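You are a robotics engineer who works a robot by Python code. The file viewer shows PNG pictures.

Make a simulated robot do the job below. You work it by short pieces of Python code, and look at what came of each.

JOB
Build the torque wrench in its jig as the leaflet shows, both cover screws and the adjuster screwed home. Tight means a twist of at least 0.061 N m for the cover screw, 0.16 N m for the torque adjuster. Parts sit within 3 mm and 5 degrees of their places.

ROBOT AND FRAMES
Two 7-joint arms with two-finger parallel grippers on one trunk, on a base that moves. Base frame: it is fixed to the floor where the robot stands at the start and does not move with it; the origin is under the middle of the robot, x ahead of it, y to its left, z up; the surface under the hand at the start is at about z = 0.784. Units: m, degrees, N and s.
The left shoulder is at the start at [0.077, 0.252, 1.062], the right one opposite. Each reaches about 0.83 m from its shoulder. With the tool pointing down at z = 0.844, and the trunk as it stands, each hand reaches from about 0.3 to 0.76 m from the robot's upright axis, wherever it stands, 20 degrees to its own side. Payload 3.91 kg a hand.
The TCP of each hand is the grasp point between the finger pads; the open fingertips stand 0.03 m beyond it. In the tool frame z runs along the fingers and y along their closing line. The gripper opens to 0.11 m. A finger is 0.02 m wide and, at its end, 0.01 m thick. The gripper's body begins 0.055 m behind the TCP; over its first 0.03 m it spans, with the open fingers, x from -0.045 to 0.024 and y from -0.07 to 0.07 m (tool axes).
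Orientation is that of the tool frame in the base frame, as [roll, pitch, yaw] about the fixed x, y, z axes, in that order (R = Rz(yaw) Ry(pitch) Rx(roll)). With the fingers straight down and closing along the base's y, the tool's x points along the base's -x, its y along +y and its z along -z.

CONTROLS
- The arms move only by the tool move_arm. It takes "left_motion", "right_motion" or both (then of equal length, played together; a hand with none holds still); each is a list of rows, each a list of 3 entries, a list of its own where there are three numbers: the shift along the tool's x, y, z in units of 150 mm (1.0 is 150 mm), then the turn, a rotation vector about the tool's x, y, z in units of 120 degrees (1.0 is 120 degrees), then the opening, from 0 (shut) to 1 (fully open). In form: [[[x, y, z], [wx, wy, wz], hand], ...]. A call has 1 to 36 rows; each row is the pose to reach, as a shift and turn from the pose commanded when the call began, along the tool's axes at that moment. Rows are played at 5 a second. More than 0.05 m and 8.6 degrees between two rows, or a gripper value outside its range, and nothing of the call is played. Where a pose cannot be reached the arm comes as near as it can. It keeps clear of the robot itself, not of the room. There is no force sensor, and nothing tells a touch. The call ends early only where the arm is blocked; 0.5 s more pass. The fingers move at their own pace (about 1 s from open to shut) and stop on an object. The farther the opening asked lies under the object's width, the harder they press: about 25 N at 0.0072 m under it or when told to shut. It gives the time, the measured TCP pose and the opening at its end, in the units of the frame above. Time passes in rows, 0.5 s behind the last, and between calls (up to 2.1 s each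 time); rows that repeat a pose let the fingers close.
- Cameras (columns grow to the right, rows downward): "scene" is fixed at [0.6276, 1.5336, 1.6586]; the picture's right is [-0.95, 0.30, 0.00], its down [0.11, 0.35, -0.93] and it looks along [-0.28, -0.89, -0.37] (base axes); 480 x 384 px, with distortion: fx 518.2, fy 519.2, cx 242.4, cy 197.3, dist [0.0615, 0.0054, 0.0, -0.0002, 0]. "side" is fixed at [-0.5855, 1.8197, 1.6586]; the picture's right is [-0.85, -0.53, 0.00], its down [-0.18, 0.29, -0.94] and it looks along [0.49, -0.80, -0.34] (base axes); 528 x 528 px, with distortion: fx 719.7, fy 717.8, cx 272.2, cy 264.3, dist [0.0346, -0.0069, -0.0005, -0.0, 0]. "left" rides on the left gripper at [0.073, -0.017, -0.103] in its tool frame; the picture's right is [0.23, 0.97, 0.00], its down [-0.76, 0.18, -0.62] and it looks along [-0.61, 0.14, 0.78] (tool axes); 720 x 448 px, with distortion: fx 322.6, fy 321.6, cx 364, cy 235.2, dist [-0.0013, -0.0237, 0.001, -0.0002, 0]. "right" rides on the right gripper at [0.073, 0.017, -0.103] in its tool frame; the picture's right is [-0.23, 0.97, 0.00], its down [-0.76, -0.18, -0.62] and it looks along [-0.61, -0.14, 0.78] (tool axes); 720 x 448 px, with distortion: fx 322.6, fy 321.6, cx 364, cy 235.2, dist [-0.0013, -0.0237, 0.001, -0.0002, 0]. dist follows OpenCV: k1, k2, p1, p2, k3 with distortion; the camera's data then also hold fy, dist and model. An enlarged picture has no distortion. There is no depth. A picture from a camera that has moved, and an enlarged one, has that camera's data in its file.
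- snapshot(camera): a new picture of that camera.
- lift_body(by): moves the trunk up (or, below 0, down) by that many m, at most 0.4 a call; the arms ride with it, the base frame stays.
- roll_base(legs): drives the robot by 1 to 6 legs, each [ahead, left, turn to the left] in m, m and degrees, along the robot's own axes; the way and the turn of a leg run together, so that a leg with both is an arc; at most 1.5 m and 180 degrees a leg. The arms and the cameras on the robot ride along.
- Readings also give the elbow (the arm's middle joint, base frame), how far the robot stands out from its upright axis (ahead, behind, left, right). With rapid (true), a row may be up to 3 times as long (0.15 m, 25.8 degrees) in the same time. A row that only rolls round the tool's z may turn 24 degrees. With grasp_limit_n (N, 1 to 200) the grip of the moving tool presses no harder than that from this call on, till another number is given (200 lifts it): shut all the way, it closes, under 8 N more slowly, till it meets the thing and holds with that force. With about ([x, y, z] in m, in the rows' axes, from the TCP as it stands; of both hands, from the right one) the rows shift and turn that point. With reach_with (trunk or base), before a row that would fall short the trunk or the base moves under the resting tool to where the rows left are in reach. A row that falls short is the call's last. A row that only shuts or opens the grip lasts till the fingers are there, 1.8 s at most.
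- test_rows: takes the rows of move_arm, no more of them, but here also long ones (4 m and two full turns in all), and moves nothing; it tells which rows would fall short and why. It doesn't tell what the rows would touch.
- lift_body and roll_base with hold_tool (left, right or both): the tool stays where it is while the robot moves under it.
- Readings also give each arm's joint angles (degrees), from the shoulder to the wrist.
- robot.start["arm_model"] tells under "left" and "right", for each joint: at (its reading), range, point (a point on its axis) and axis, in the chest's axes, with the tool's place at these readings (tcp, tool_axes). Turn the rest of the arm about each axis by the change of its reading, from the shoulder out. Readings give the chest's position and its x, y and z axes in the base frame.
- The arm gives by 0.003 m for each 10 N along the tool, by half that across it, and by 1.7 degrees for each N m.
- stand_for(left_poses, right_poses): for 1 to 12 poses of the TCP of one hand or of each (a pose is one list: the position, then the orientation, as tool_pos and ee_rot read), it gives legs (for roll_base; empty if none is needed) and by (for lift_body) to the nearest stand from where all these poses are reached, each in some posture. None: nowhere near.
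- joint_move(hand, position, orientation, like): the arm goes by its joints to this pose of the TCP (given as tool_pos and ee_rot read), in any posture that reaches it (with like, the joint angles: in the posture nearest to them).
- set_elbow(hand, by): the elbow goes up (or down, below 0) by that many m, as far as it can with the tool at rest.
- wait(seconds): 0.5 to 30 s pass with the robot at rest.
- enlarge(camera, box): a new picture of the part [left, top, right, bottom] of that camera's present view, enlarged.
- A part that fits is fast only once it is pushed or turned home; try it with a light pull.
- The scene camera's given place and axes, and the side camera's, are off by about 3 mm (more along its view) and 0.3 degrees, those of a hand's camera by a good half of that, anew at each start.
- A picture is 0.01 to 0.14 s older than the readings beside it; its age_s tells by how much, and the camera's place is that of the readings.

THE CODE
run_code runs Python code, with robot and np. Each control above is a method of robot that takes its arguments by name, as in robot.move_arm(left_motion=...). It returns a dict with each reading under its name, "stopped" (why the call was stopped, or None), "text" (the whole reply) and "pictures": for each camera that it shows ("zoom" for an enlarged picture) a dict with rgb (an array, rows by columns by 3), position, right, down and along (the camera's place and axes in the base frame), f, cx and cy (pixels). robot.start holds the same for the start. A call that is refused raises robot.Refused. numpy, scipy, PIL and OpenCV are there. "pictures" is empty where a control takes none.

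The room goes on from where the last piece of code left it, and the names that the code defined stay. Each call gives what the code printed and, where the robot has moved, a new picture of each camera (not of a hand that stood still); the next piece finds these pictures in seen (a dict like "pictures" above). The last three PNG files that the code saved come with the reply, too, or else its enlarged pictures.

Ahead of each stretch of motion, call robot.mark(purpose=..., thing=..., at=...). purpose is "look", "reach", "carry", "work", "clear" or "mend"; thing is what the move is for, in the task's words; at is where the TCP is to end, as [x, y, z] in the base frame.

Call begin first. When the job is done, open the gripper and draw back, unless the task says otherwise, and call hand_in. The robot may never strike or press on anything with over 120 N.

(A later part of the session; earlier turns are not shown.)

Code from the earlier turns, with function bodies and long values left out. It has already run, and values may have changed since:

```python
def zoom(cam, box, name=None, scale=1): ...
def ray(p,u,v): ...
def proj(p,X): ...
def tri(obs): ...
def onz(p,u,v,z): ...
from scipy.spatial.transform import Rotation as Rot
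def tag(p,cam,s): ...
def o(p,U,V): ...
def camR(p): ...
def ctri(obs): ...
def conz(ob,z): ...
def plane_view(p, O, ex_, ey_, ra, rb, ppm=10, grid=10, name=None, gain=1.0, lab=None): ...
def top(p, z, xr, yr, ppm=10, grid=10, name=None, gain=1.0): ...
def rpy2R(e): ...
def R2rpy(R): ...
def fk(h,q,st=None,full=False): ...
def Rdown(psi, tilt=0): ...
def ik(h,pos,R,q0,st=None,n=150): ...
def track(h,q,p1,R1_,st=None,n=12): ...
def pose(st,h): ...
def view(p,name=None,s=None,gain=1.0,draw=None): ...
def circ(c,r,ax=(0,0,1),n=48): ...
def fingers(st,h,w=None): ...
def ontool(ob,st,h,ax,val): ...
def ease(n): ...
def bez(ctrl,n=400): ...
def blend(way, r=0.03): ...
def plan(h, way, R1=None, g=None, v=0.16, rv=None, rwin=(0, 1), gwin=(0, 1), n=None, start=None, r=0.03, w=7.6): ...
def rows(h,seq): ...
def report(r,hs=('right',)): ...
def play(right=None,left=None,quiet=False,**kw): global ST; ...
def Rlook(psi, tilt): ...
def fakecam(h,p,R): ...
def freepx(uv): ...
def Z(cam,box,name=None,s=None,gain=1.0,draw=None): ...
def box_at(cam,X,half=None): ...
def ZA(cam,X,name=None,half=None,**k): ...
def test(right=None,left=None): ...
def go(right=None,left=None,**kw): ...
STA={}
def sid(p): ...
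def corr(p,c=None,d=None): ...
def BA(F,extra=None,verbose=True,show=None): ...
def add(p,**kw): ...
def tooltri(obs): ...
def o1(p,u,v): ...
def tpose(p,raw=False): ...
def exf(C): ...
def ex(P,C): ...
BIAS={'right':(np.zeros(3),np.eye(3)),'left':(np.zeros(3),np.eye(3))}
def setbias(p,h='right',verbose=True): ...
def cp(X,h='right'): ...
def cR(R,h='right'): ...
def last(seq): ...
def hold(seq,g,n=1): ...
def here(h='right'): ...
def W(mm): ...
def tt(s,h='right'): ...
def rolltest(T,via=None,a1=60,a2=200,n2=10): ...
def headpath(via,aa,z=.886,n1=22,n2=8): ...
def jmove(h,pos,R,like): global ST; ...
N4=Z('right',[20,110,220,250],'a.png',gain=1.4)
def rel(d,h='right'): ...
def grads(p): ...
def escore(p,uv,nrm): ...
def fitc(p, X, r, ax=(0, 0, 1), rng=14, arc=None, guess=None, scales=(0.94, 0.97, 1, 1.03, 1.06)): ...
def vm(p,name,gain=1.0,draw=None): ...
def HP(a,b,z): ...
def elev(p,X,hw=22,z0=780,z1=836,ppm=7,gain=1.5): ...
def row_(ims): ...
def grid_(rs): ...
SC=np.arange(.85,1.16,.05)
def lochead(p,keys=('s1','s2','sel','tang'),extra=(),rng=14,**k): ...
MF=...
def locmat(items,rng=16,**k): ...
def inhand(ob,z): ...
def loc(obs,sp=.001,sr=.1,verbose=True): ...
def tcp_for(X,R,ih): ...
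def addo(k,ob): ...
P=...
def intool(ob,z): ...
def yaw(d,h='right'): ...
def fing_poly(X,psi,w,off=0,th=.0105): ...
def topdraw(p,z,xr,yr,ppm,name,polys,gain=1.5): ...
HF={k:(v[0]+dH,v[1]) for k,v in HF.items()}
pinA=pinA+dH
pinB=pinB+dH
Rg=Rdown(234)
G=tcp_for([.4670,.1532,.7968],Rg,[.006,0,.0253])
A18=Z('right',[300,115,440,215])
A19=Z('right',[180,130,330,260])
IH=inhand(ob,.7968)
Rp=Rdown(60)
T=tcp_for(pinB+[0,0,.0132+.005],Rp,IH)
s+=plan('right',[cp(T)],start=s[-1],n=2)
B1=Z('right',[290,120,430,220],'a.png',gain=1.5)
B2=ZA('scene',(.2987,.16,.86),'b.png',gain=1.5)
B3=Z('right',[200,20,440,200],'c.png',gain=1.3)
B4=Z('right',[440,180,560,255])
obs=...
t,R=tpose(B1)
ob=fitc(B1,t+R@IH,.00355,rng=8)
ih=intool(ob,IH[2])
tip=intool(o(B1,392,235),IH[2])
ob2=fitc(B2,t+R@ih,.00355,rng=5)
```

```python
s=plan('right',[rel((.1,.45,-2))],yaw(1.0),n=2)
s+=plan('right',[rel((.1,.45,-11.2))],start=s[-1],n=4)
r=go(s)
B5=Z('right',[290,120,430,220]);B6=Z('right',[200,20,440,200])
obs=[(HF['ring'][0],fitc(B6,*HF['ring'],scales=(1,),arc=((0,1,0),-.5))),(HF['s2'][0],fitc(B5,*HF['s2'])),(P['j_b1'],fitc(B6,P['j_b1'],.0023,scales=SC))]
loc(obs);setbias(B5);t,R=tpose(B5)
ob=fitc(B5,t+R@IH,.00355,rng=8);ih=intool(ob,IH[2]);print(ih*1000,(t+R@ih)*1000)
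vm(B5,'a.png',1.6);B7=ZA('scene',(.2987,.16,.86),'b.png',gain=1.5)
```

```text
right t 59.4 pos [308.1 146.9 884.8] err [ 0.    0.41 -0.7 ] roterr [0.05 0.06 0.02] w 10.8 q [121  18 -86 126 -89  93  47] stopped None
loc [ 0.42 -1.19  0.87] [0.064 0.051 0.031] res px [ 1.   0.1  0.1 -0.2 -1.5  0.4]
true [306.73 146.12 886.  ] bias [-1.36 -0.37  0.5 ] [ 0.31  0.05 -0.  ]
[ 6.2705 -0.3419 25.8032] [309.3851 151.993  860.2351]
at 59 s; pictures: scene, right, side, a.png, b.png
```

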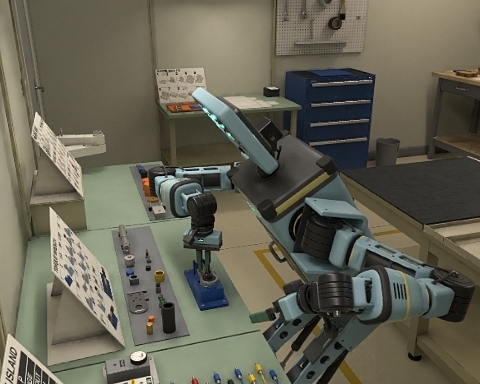

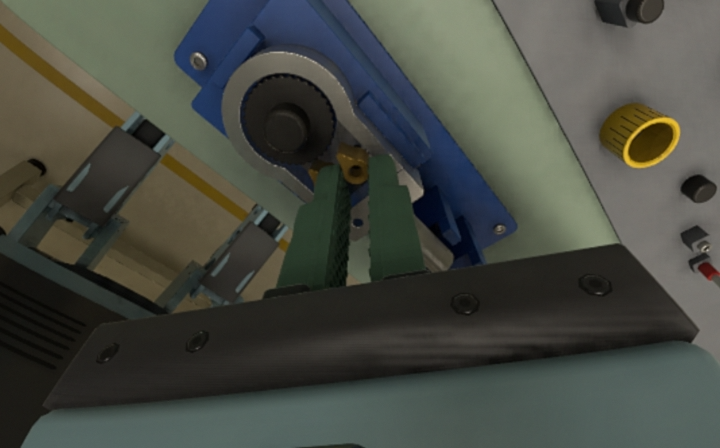

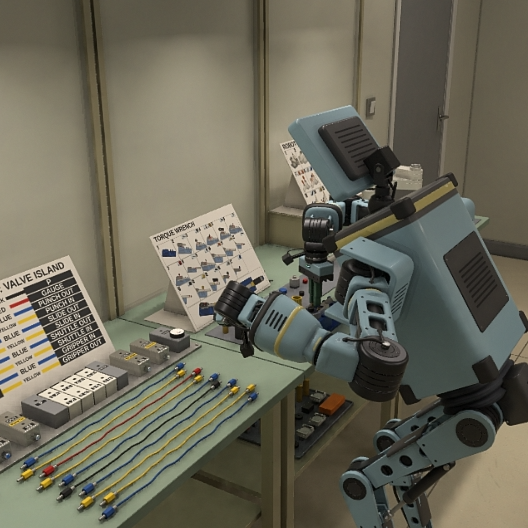

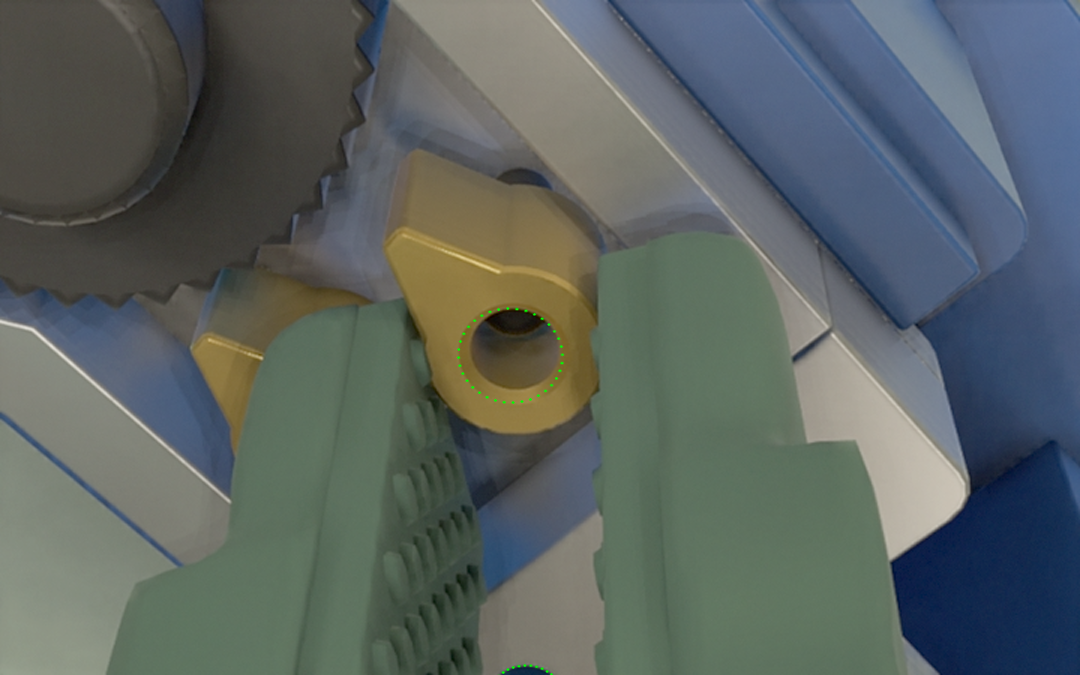

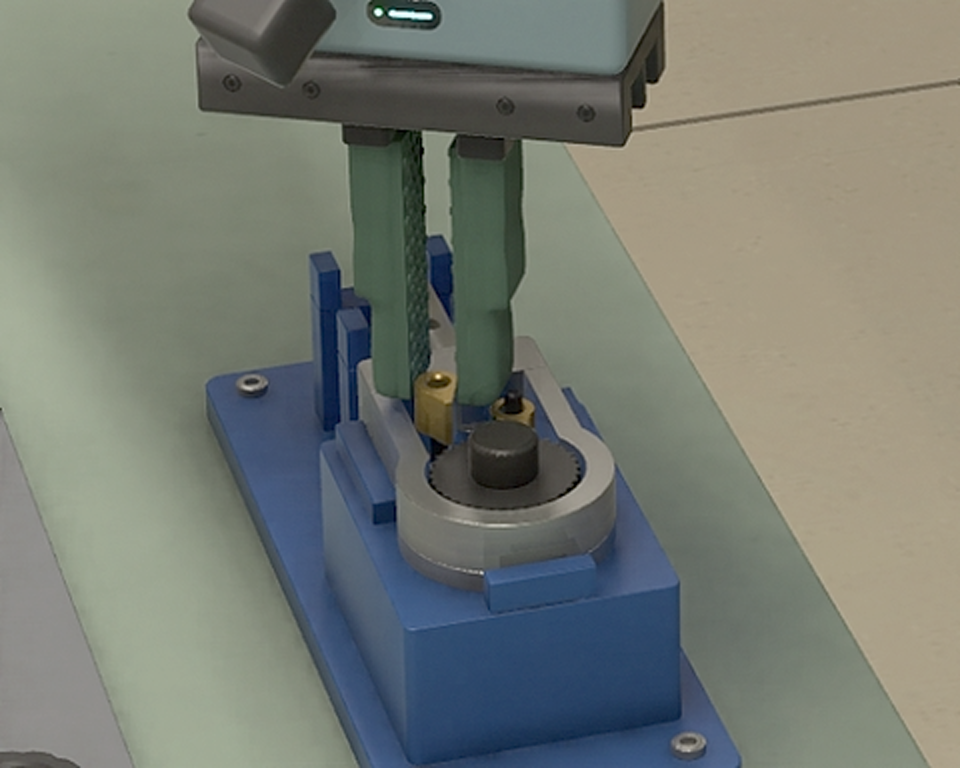

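```python
robot.mark(purpose='clear',thing='pawl',at=[.307,.146,.90])
s=hold(here(),W(17),2)
s+=plan('right',[rel((0,0,14))],start=s[-1],n=2,g=W(22))
r=go(s)
B8=Z('right',[280,100,420,200]);B9=Z('right',[200,20,440,200]);B10=ZA('scene',(.2987,.16,.86),'b.png',gain=1.5)
obs=[(HF['ring'][0],fitc(B9,*HF['ring'],scales=(1,),arc=((0,1,0),-.5))),(HF['s2'][0],fitc(B9,*HF['s2'])),(P['j_b1'],fitc(B9,P['j_b1'],.0023,scales=SC))]
loc(obs);setbias(B8);vm(B9,'a.png',1.5)
top(B8,.8488,(278,320),(135,172),20,5,'c.png',1.6);
```

```text
right t 60.9 pos [306.3 146.7 898.9] err [-1.8   0.21 -0.6 ] roterr [0.14 0.01 0.02] w 21.7 q [123  18 -85 126 -86  94  47] stopped None
loc [ 2.93 -0.21  7.12] [-0.067 -0.005  0.044] res px [-3.9 -6.2  5.6  4.5  0.5  0.4]
true [309.12 145.8  907.86] bias [ 1.02 -0.69  8.35] [ 0.13 -0.04  0.03]
at 61 s; pictures: scene, right, side, b.png, a.png, c.png
```

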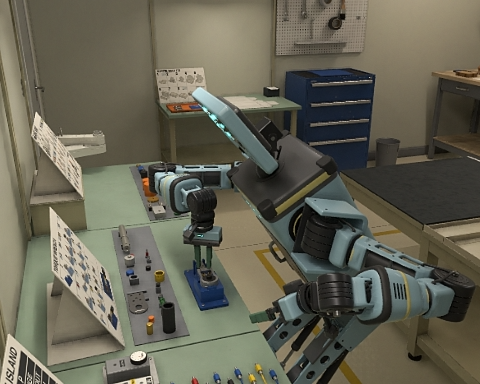

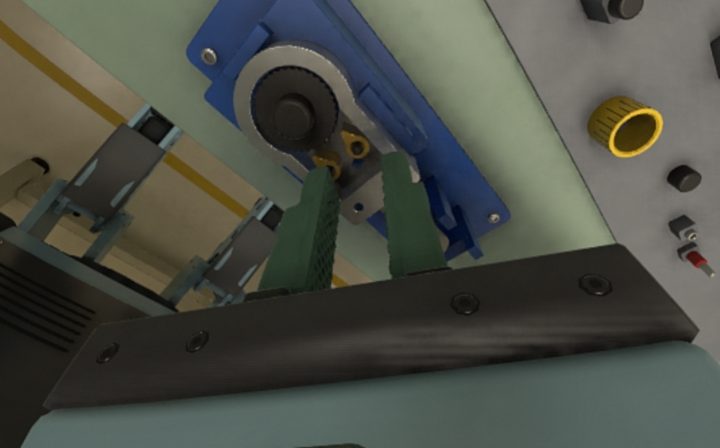

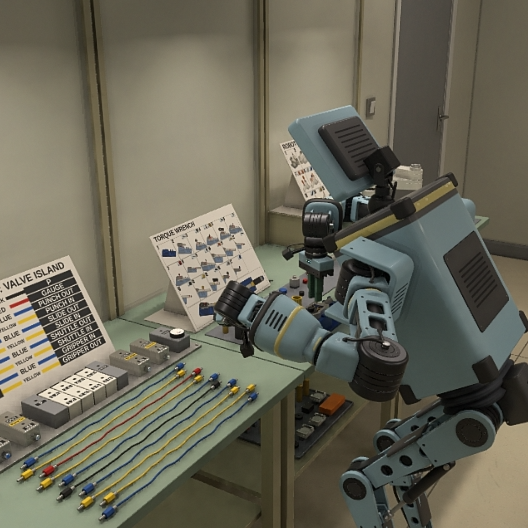

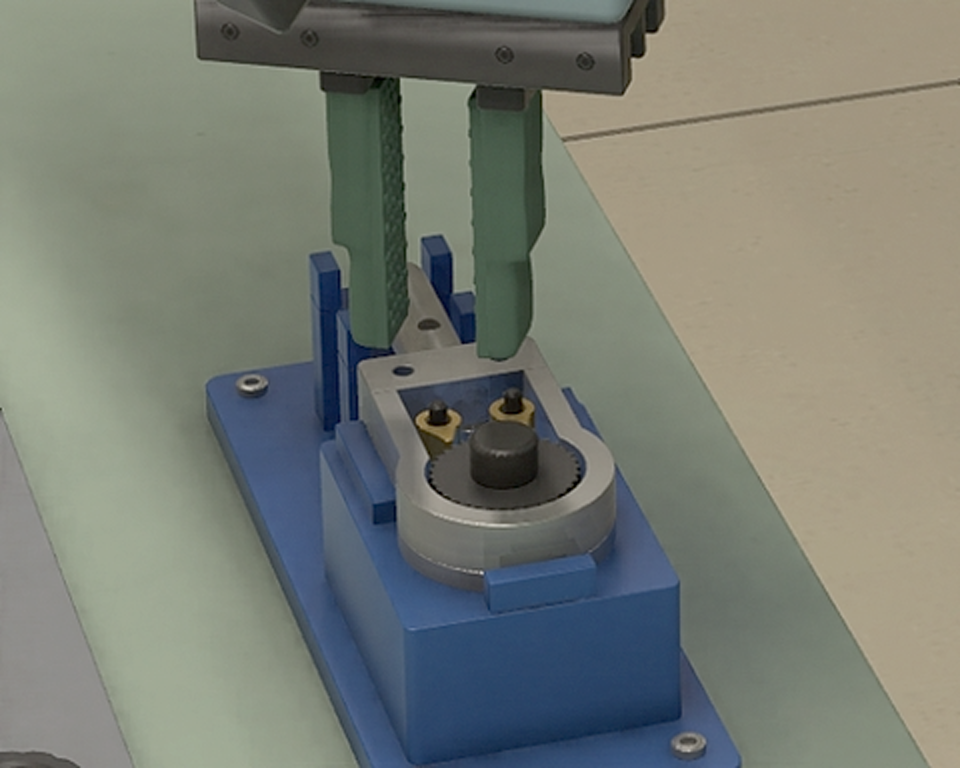

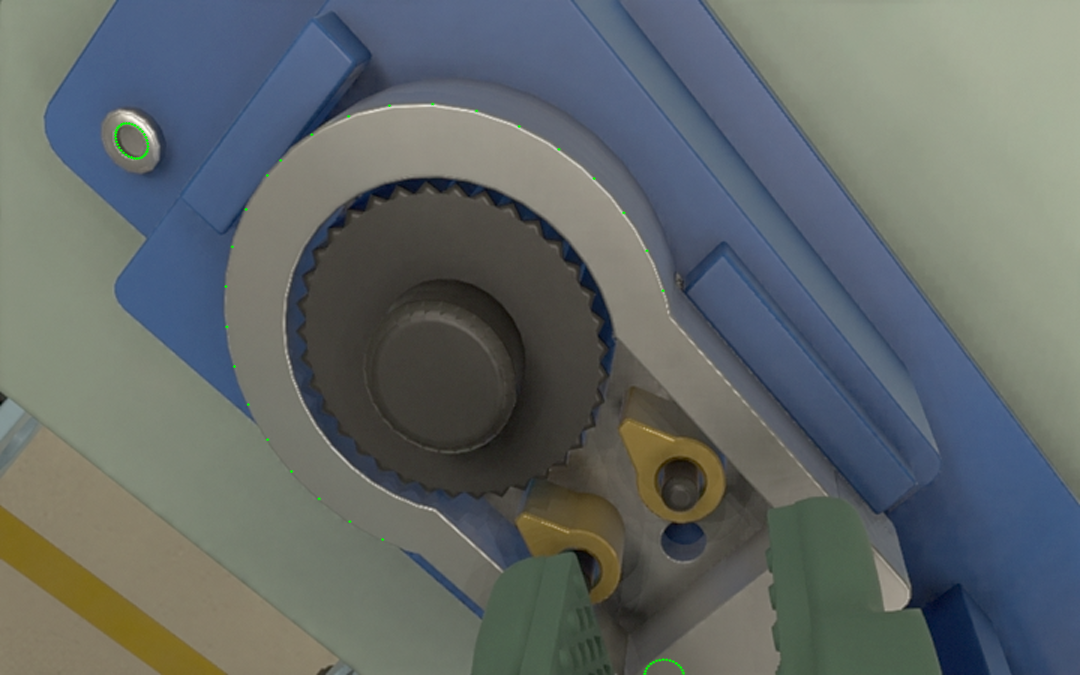

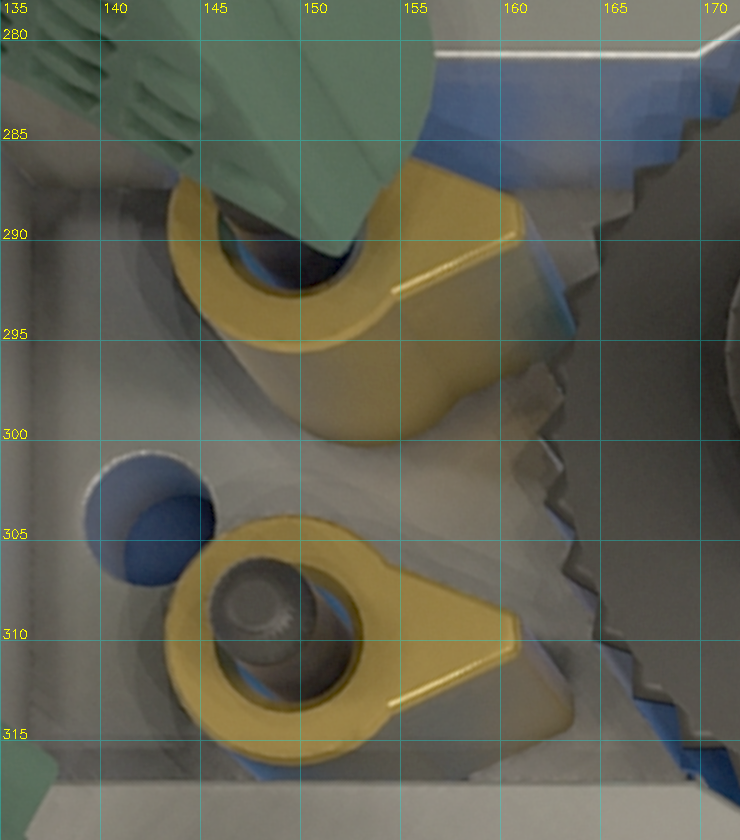

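```python
STA.pop(sid(B8),None)
BIAS['right']=(np.array([-.0011,.0004,.0007]),np.eye(3))
Rg=Rdown(90);G=tcp_for(P['sel'],Rg,[0,0,.0237]);print(G)
robot.mark(purpose='reach',thing='selector',at=list(G))
s=plan('right',[rel((10,-15,15)),cp(G+[-.02,.04,.07]),cp(G+[0,0,.055]),cp(G+[0,0,.025])],Rg,g=W(16),v=.17,r=.03,rwin=(0,.9))
s+=plan('right',[cp(G+[0,0,.018])],start=s[-1],n=3)
r=go(s)
B11=Z('right',[290,50,490,220],'a.png',gain=1.4)
```

```text
[ 0.4461 -0.1341  0.8404]
right t 64.6 pos [ 446.6 -135.2  857.7] err [-0.6  -0.69  0.03] roterr [ 0.2 -0.2  0.2] w 15.4 q [113  61 -82 113 -94  92 -38] stopped None
at 65 s; pictures: scene, right, side, a.png
```

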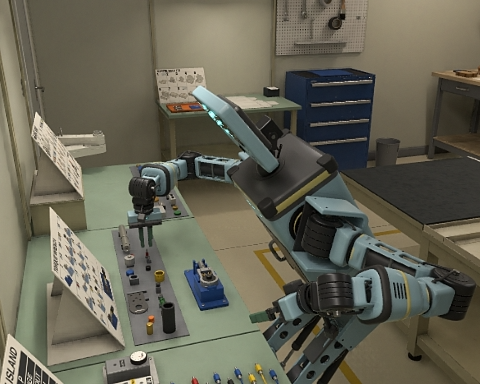

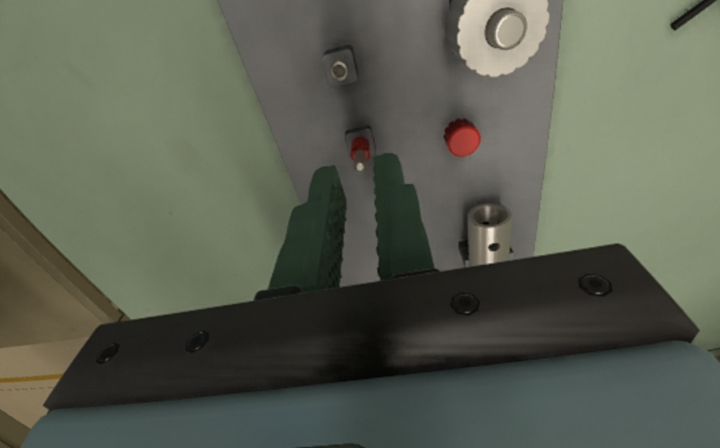

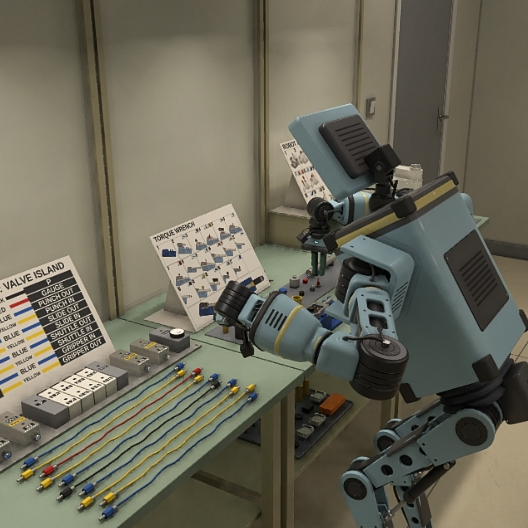

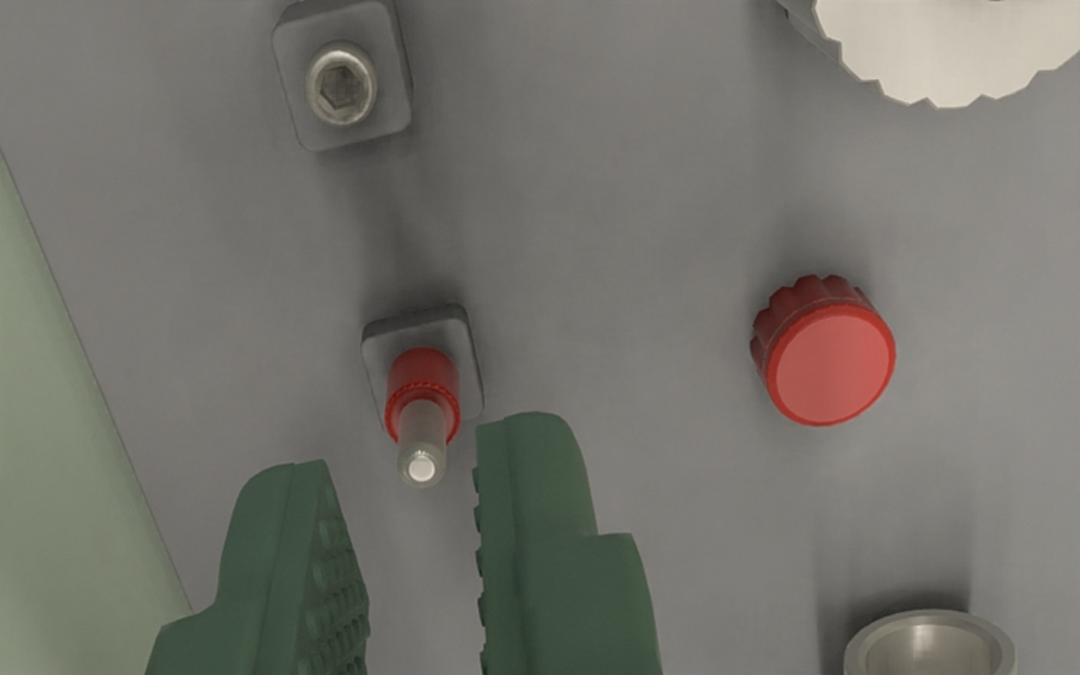

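```python
B12=Z('right',[430,190,550,265])
MF['sel']=.0015;MF['knob']=.0073
obs=[(P[n],fitc(p,P[n],MF[n],rng=16)) for p,ks in((B11,['screw1','sel','knob']),(B12,['tubehole'])) for n in ks]
loc(obs);setbias(B11)
X=conz(obs[1][1],P['sel'][2]);print(X)
G=tcp_for(X,Rg,[0,0,.0237])
s=plan('right',[cp(G+[0,0,.011]),cp(G)],cR(Rg),v=.03,r=.003,g=W(11))
s+=hold(s,W(11))+hold(s,0)
r=go(s)
B13=Z('right',[300,125,420,200]);B14=Z('right',[300,40,520,200])
obs=[(P[n],fitc(p,P[n],MF[n],rng=16)) for p,ks in((B14,['screw1','knob']),) for n in ks]
loc(obs);setbias(B13)
ob=fitc(B13,P['sel'],.0015,rng=12);IH=inhand(ob,P['sel'][2]);print(conz(ob,P['sel'][2]),IH*1000,B13['lastfit'])
X=conz(ob,P['sel'][2])
vm(B13,'a.png',1.6,draw=[circ(X-[0,0,.0134],.00475),circ(X-[0,0,.0266],.00475)]);vm(B14,'b.png',1.4)
```

```text
loc [-0.48 -1.26 -1.42] [-0.049  0.004 -0.016] res px [ 0.7  1.1  0.2 -1.4 -3.3 -1.5  0.2  0.6]
true [ 445.8  -135.08  858.  ] bias [-1.4  -0.57  0.32] [ 0.3  -0.15  0.14]
[ 0.446  -0.1344  0.8167]
right t 66.3 pos [ 447.5 -134.8  840.8] err [ 0.11 -0.99  0.75] roterr [-0.1  -0.15  0.14] w 4.5 q [114  61 -85 113 -95  90 -38] stopped None
loc [-1.48  0.18 -2.24] [0.017 0.029 0.055] res px [-0.1  0.7 -0.1 -1. ]
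true [ 445.82 -134.39  839.49] bias [-1.58 -0.58 -0.56] [ 0.13 -0.15  0.31]
[ 0.4456 -0.1342  0.8167] [ 0.3052 -0.1843 22.8189] (3.71, 1.45, array([-6.1,  1.8]))
at 66 s; pictures: scene, right, side, a.png, b.png
```

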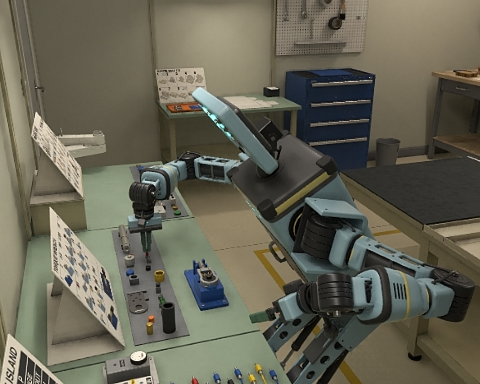

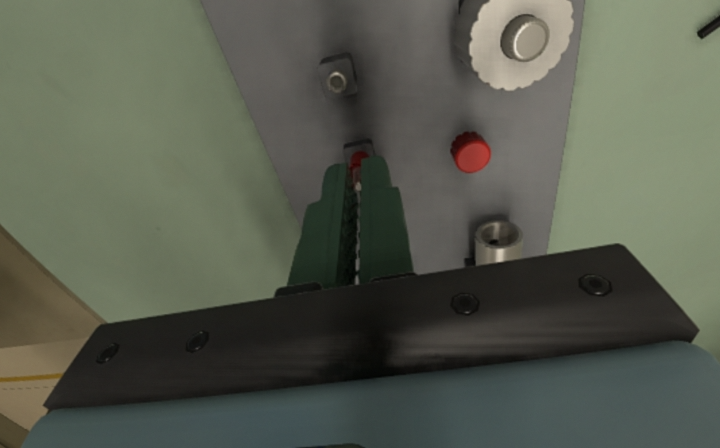

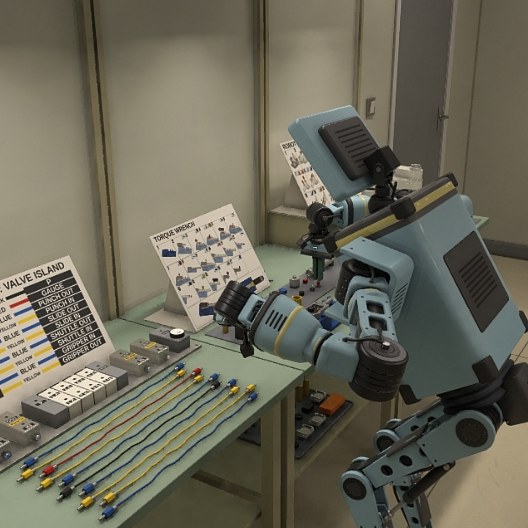

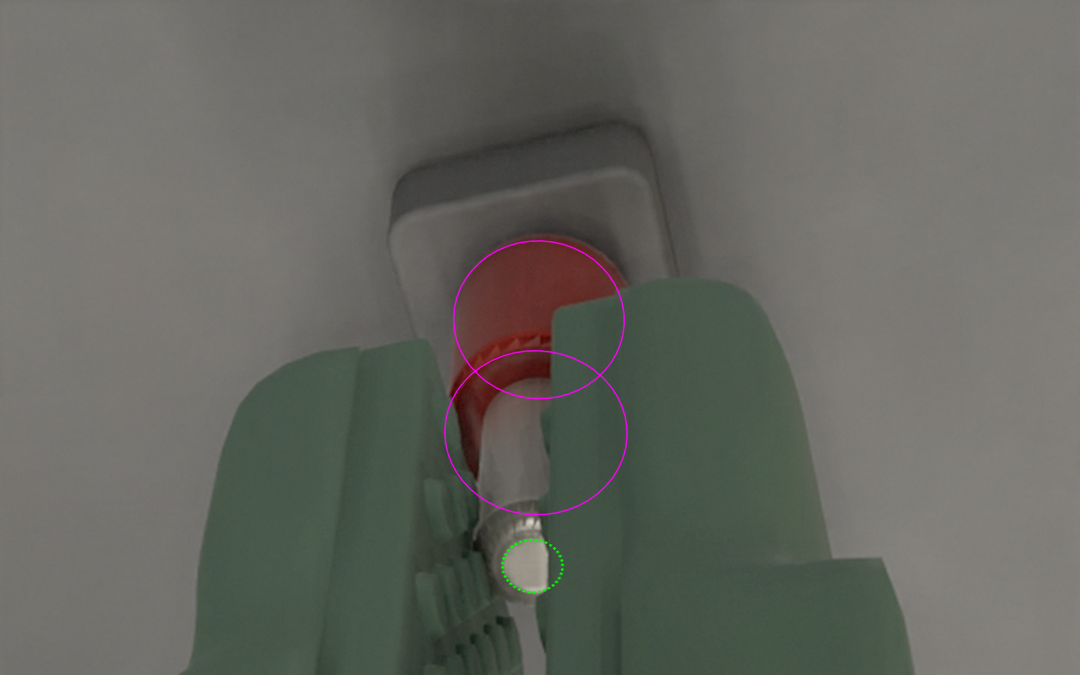

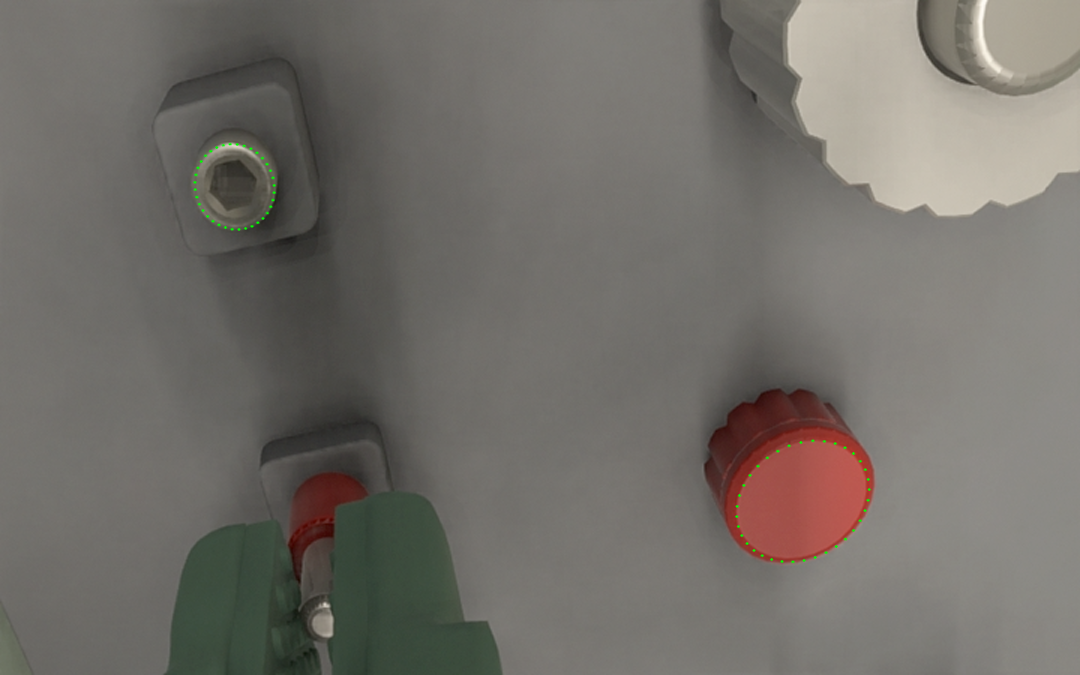

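```python
IH=np.array([.0003,-.0001,.0231])
BIAS['right']=(np.array([-.0013,.0002,.0007]),np.eye(3))
Rp=Rdown(90);hole=HF['sel'][0].copy();T=tcp_for([hole[0],hole[1],.878],Rp,IH);print(T)
robot.mark(purpose='carry',thing='selector',at=list(T-[0,0,.016]))
s=plan('right',[rel((0,0,10))],n=3)
s+=plan('right',[rel((0,0,80)),cp(T+[.01,-.02,.035]),cp(T+[0,0,.028]),cp(T+[0,0,.005])],Rp,start=s[-1],v=.16,r=.04)
s+=plan('right',[cp(T)],start=s[-1],n=2)
r=go(s)
B15=Z('right',[300,110,440,230],'a.png',gain=1.5);B16=ZA('scene',(.2987,.15,.86),'b.png',gain=1.5);B17=Z('right',[260,0,470,170]);B18=Z('left',[220,60,340,150],'c.png',gain=1.3)
```

```text
[0.2999 0.141  0.9011]
right t 70.6 pos [302.  141.8 900.5] err [0.84 1.03 0.1 ] roterr [-0.  -0.1 -0.1] w 4.5 q [123  19 -84 127 -86  94  19] stopped None
at 71 s; pictures: scene, right, side, a.png, b.png, c.png
```

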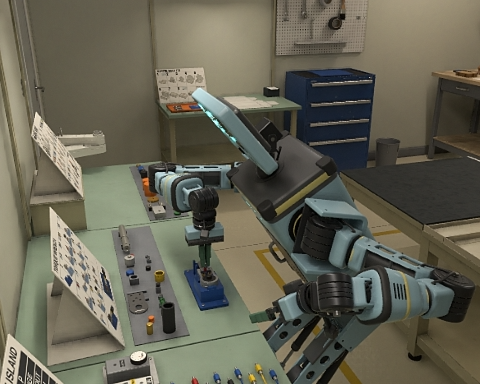

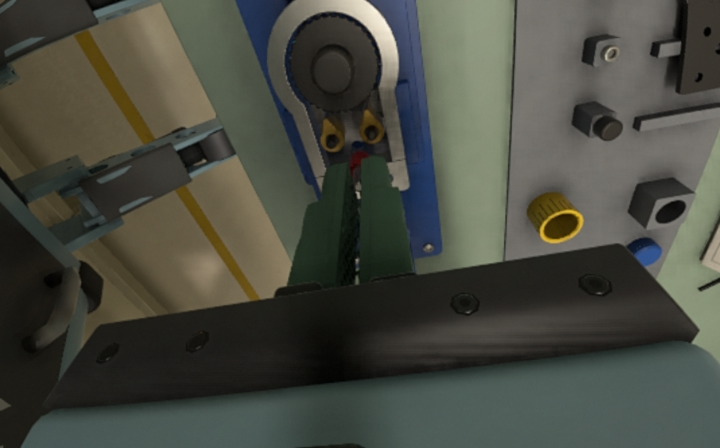

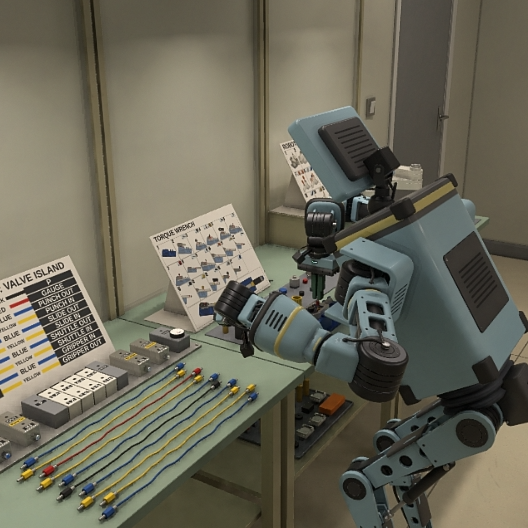

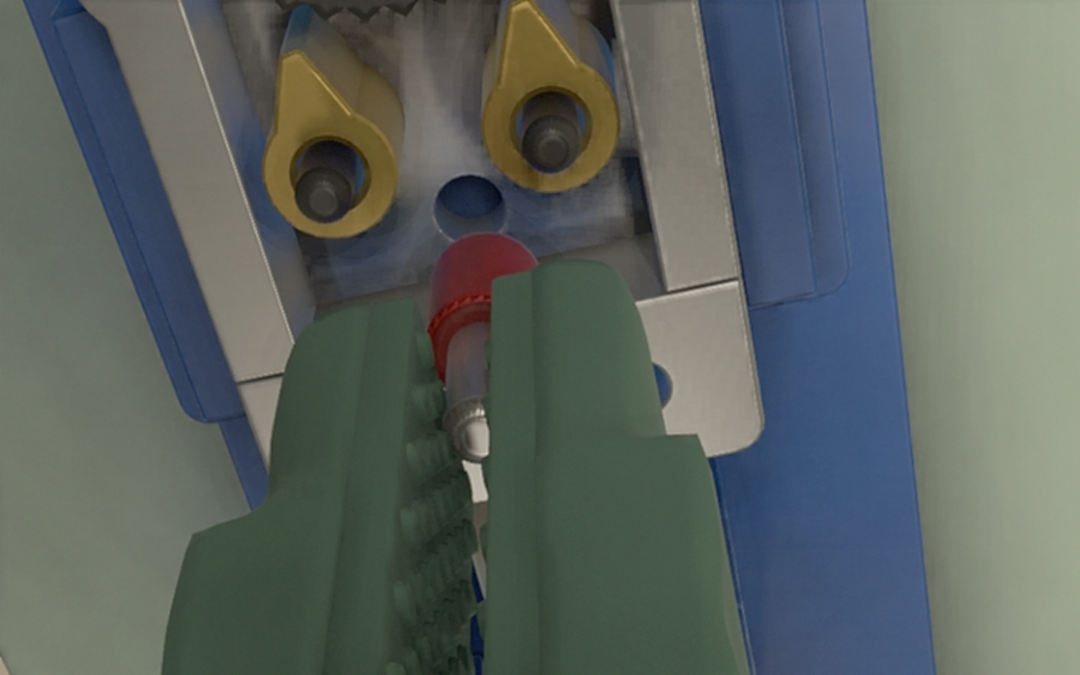

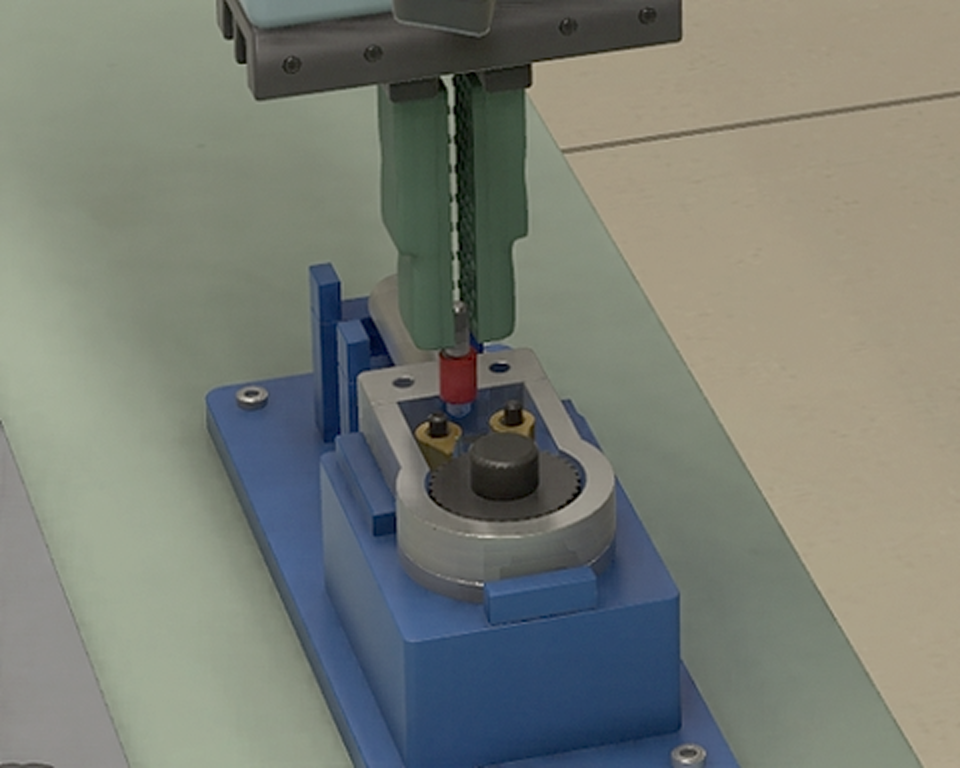

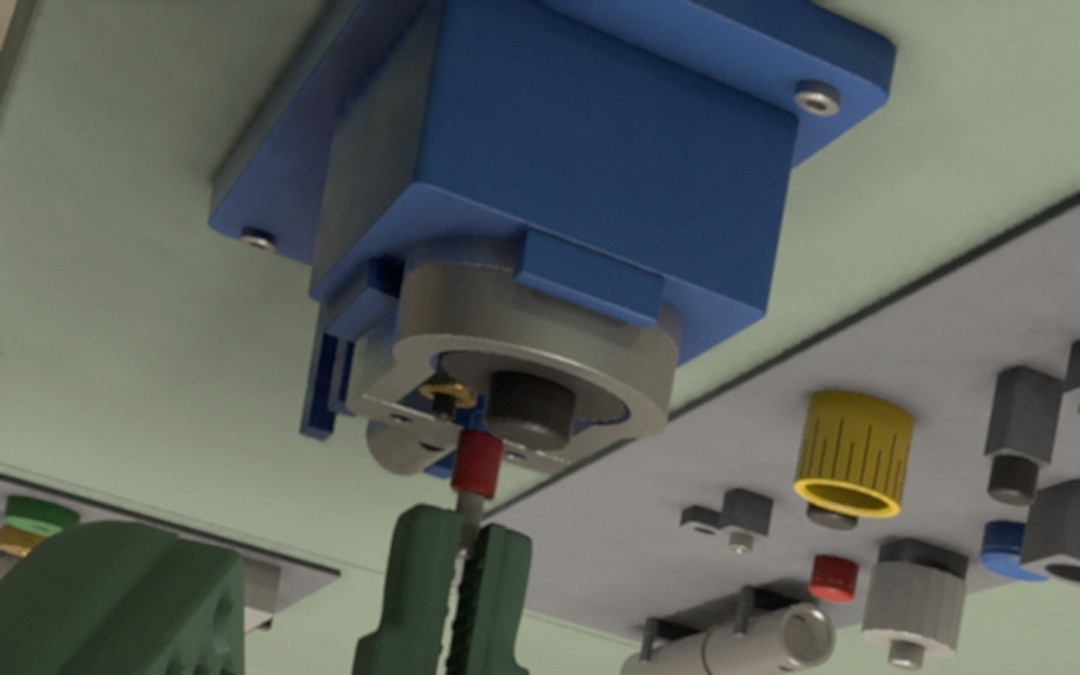

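```python
B19=Z('right',[560,20,680,95]);B20=Z('right',[370,210,490,285])
obs=[(HF['ring'][0],fitc(B17,*HF['ring'],scales=(1,),arc=((0,1,0),-.5))),(HF['sel'][0],fitc(B15,*HF['sel'],arc=((0,1,0),-.5))),(P['screw2'],fitc(B19,P['screw2'],.0036)),(P['j_b3'],fitc(B20,P['j_b3'],.0023,scales=SC))]
loc(obs);setbias(B15);t,R=tpose(B15)
X=t+R@IH;ax=R[:,2]
dr=[circ(X,.0015),circ(X+ax*.0134,.00475),circ(X+ax*.0266,.00475),circ(X+ax*.031,.003),(circ(hole,.0033),(0,255,255))]
B21=Z('right',[320,125,400,200]);view(B21,'a.png',gain=1.5,draw=dr)
B22=ZA('scene',X+ax*.02,'b.png',half=15,gain=1.5,draw=dr);print(X)
```

```text
loc [ 0.05  0.2  -0.5 ] [0.009 0.091 0.044] res px [-0.1 -0.6  0.9  1.1 -0.3 -0.4 -0.3  0. ]
true [301.33 140.3  901.42] bias [ 0.17 -0.47  1.02] [0.07 0.06 0.07]
[0.3012 0.1406 0.8783]
at 71 s; pictures: a.png, b.png
```

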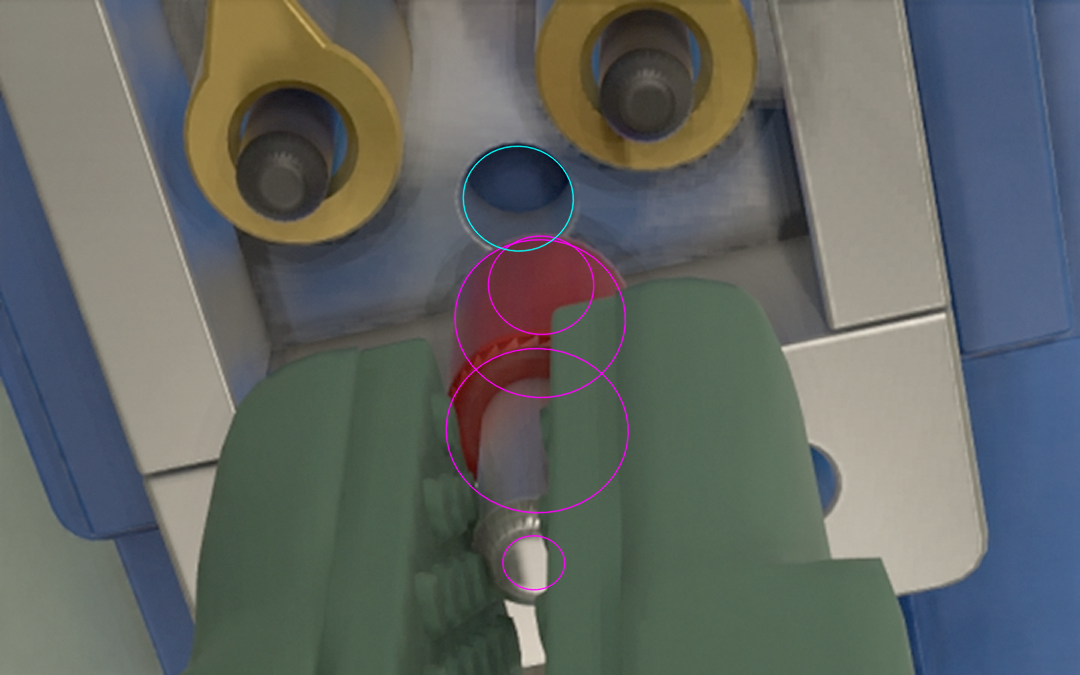

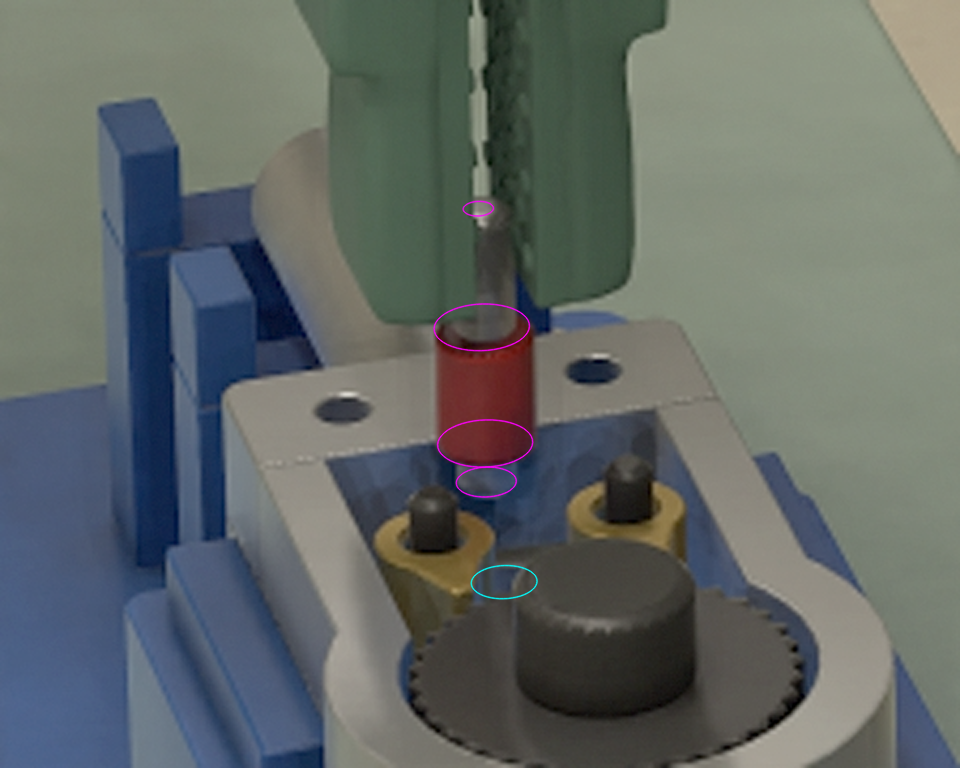

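```python
s=plan('right',[rel((-1.3,.55,-5))],n=3)
s+=plan('right',[rel((-1.3,.55,-16.6))],start=s[-1],n=5)
r=go(s)
B23=Z('right',[300,110,440,230]);B24=Z('right',[260,0,470,170]);B25=Z('right',[560,20,700,110])
obs=[(HF['ring'][0],fitc(B24,*HF['ring'],scales=(1,),arc=((0,1,0),-.5))),(pinA,fitc(B23,pinA,.0012)),(pinB,fitc(B23,pinB,.0012)),(P['screw2'],fitc(B25,P['screw2'],.0036))]
loc(obs);setbias(B23);t,R=tpose(B23)
X=t+R@IH;ax=R[:,2];print(X)
dr=[circ(X,.0015),circ(X+ax*.0134,.00475),circ(X+ax*.0266,.00475),(circ(hole,.0033),(0,255,255))]
vm(B23,'a.png',1.5,draw=dr);B26=ZA('scene',X+ax*.01,'b.png',half=15,gain=1.5,draw=dr)
```

```text
right t 72.4 pos [300.  141.1 885.8] err [ 0.14 -0.22  2.  ] roterr [-0.  -0.2 -0.1] w 4.5 q [122  19 -87 128 -89  93  19] stopped None
dropped [0.2897 0.1521 0.8535]
loc [-0.51 -0.09 -1.62] [-0.019 -0.053 -0.039] res px [ 0.4  1.5 -0.6 -1.9  0.2  0.3]
true [299.31 140.45 885.07] bias [-0.54 -0.87  1.27] [ 0.02 -0.24  0.1 ]
[0.2993 0.1408 0.862 ]
at 72 s; pictures: scene, right, side, a.png, b.png
```

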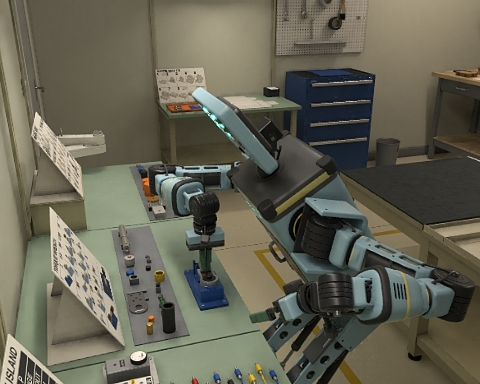

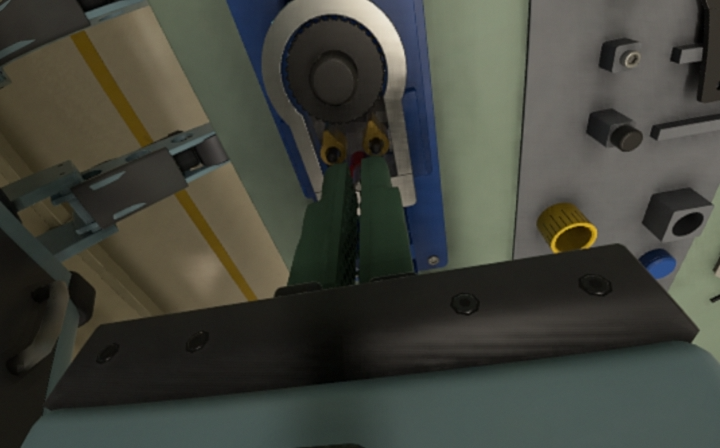

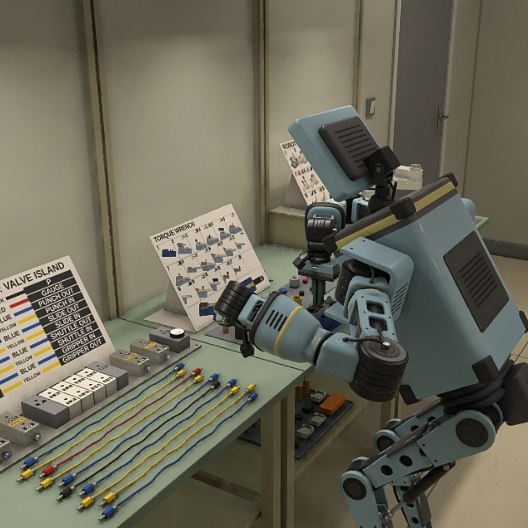

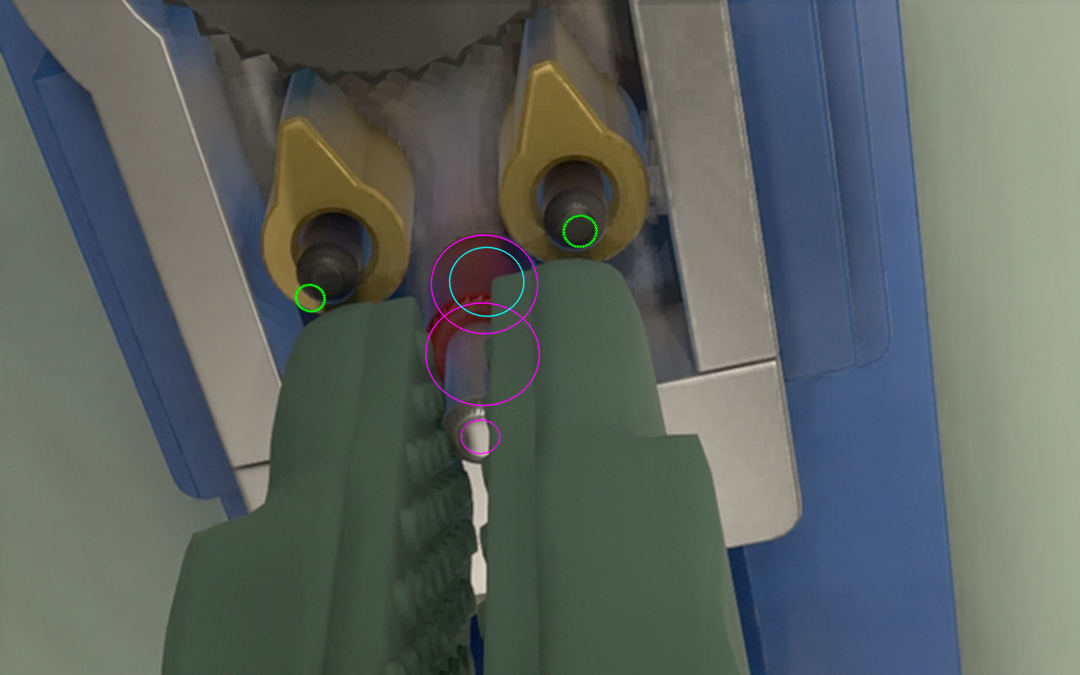

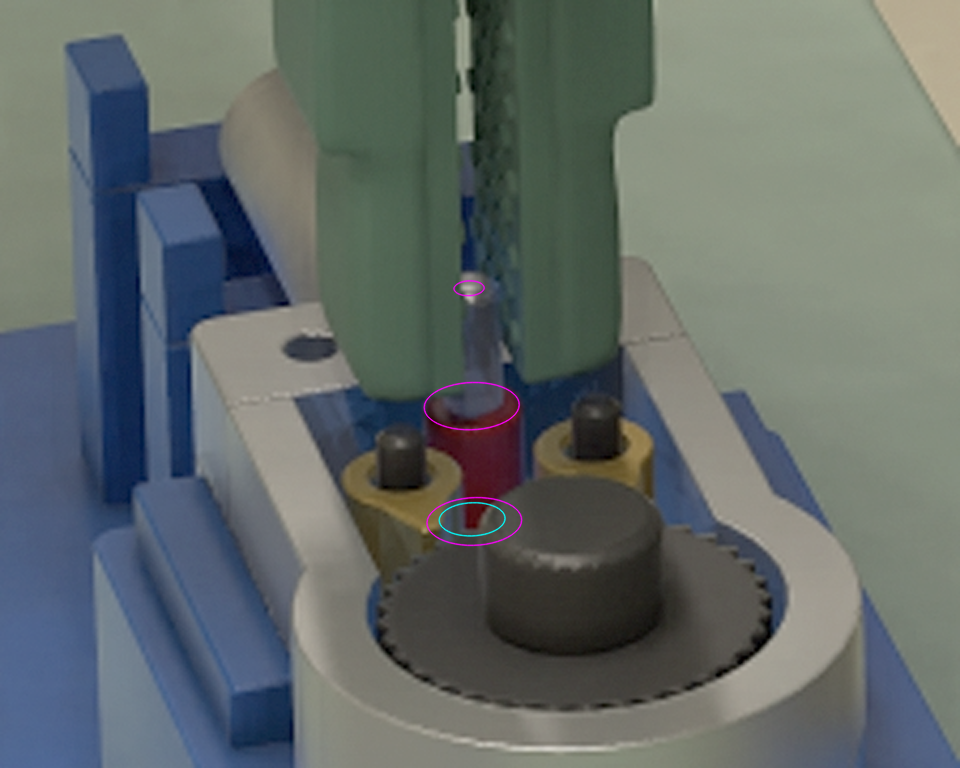

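```python
robot.mark(purpose='clear',thing='selector',at=[.30,.141,.905])
s=hold(here(),W(11),2)
s+=plan('right',[rel((0,0,20))],start=s[-1],n=3,g=W(20))
r=go(s)
B27=Z('right',[290,90,430,210],'a.png',gain=1.5)
# cover model: u toward the round end, v = n x u, n up
CM={'cov_big':(0,0),'cov_sel':(-42.0,0),'cov_p1':(-31.3,10),'cov_p2':(-31.3,-10),'cov_s1':(-57.15,13),'cov_s2':(-57.15,-13)}
A_=np.array([[*CM[k],0] for k in CM])/1000;B_=np.array([P[k] for k in CM])
Rc,_=Rot.align_vectors(B_-B_.mean(0),A_-A_.mean(0));Rc=Rc.as_matrix();tc=B_.mean(0)-Rc@A_.mean(0)
print(Rc,tc,((A_@Rc.T+tc-B_)*1000).round(2))
def cover_out(Rc,tc,dz=0):
    a=np.radians(np.linspace(-121.3,121.3,40));pts=np.c_[27.65*np.cos(a),27.65*np.sin(a)].tolist()+[[-66,23.6],[-66,-23.6]];pts.append(pts[0])
    return np.c_[np.array(pts),np.full(len(pts),-dz)]/1000@Rc.T+tc
view(A19,'b.png',gain=1.8,draw=[cover_out(Rc,tc),(cover_out(Rc,tc,4.5),(0,255,255))]);view(N4,'c.png',gain=1.5,draw=[cover_out(Rc,tc),(cover_out(Rc,tc,4.5),(0,255,255))]);
```

```text
right t 74.0 pos [298.8 141.1 904.9] err [-1.06 -0.22  1.1 ] roterr [ 0.  -0.2 -0. ] w 20.3 q [124  18 -85 128 -86  94  20] stopped None
[[-0.0411 -0.9992  0.001 ]
 [ 0.9902 -0.0406  0.1334]
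 [-0.1333  0.0065  0.9911]] [0.5162 0.183  0.7911] [[ 0.02  0.15  0.07]
 [ 0.02  0.14 -0.01]
 [-0.03 -0.16 -0.07]
 [-0.02 -0.14 -0.1 ]
 [ 0.02  0.01  0.04]
 [-0.01 -0.    0.06]]
at 74 s; pictures: scene, right, side, a.png, b.png, c.png
```

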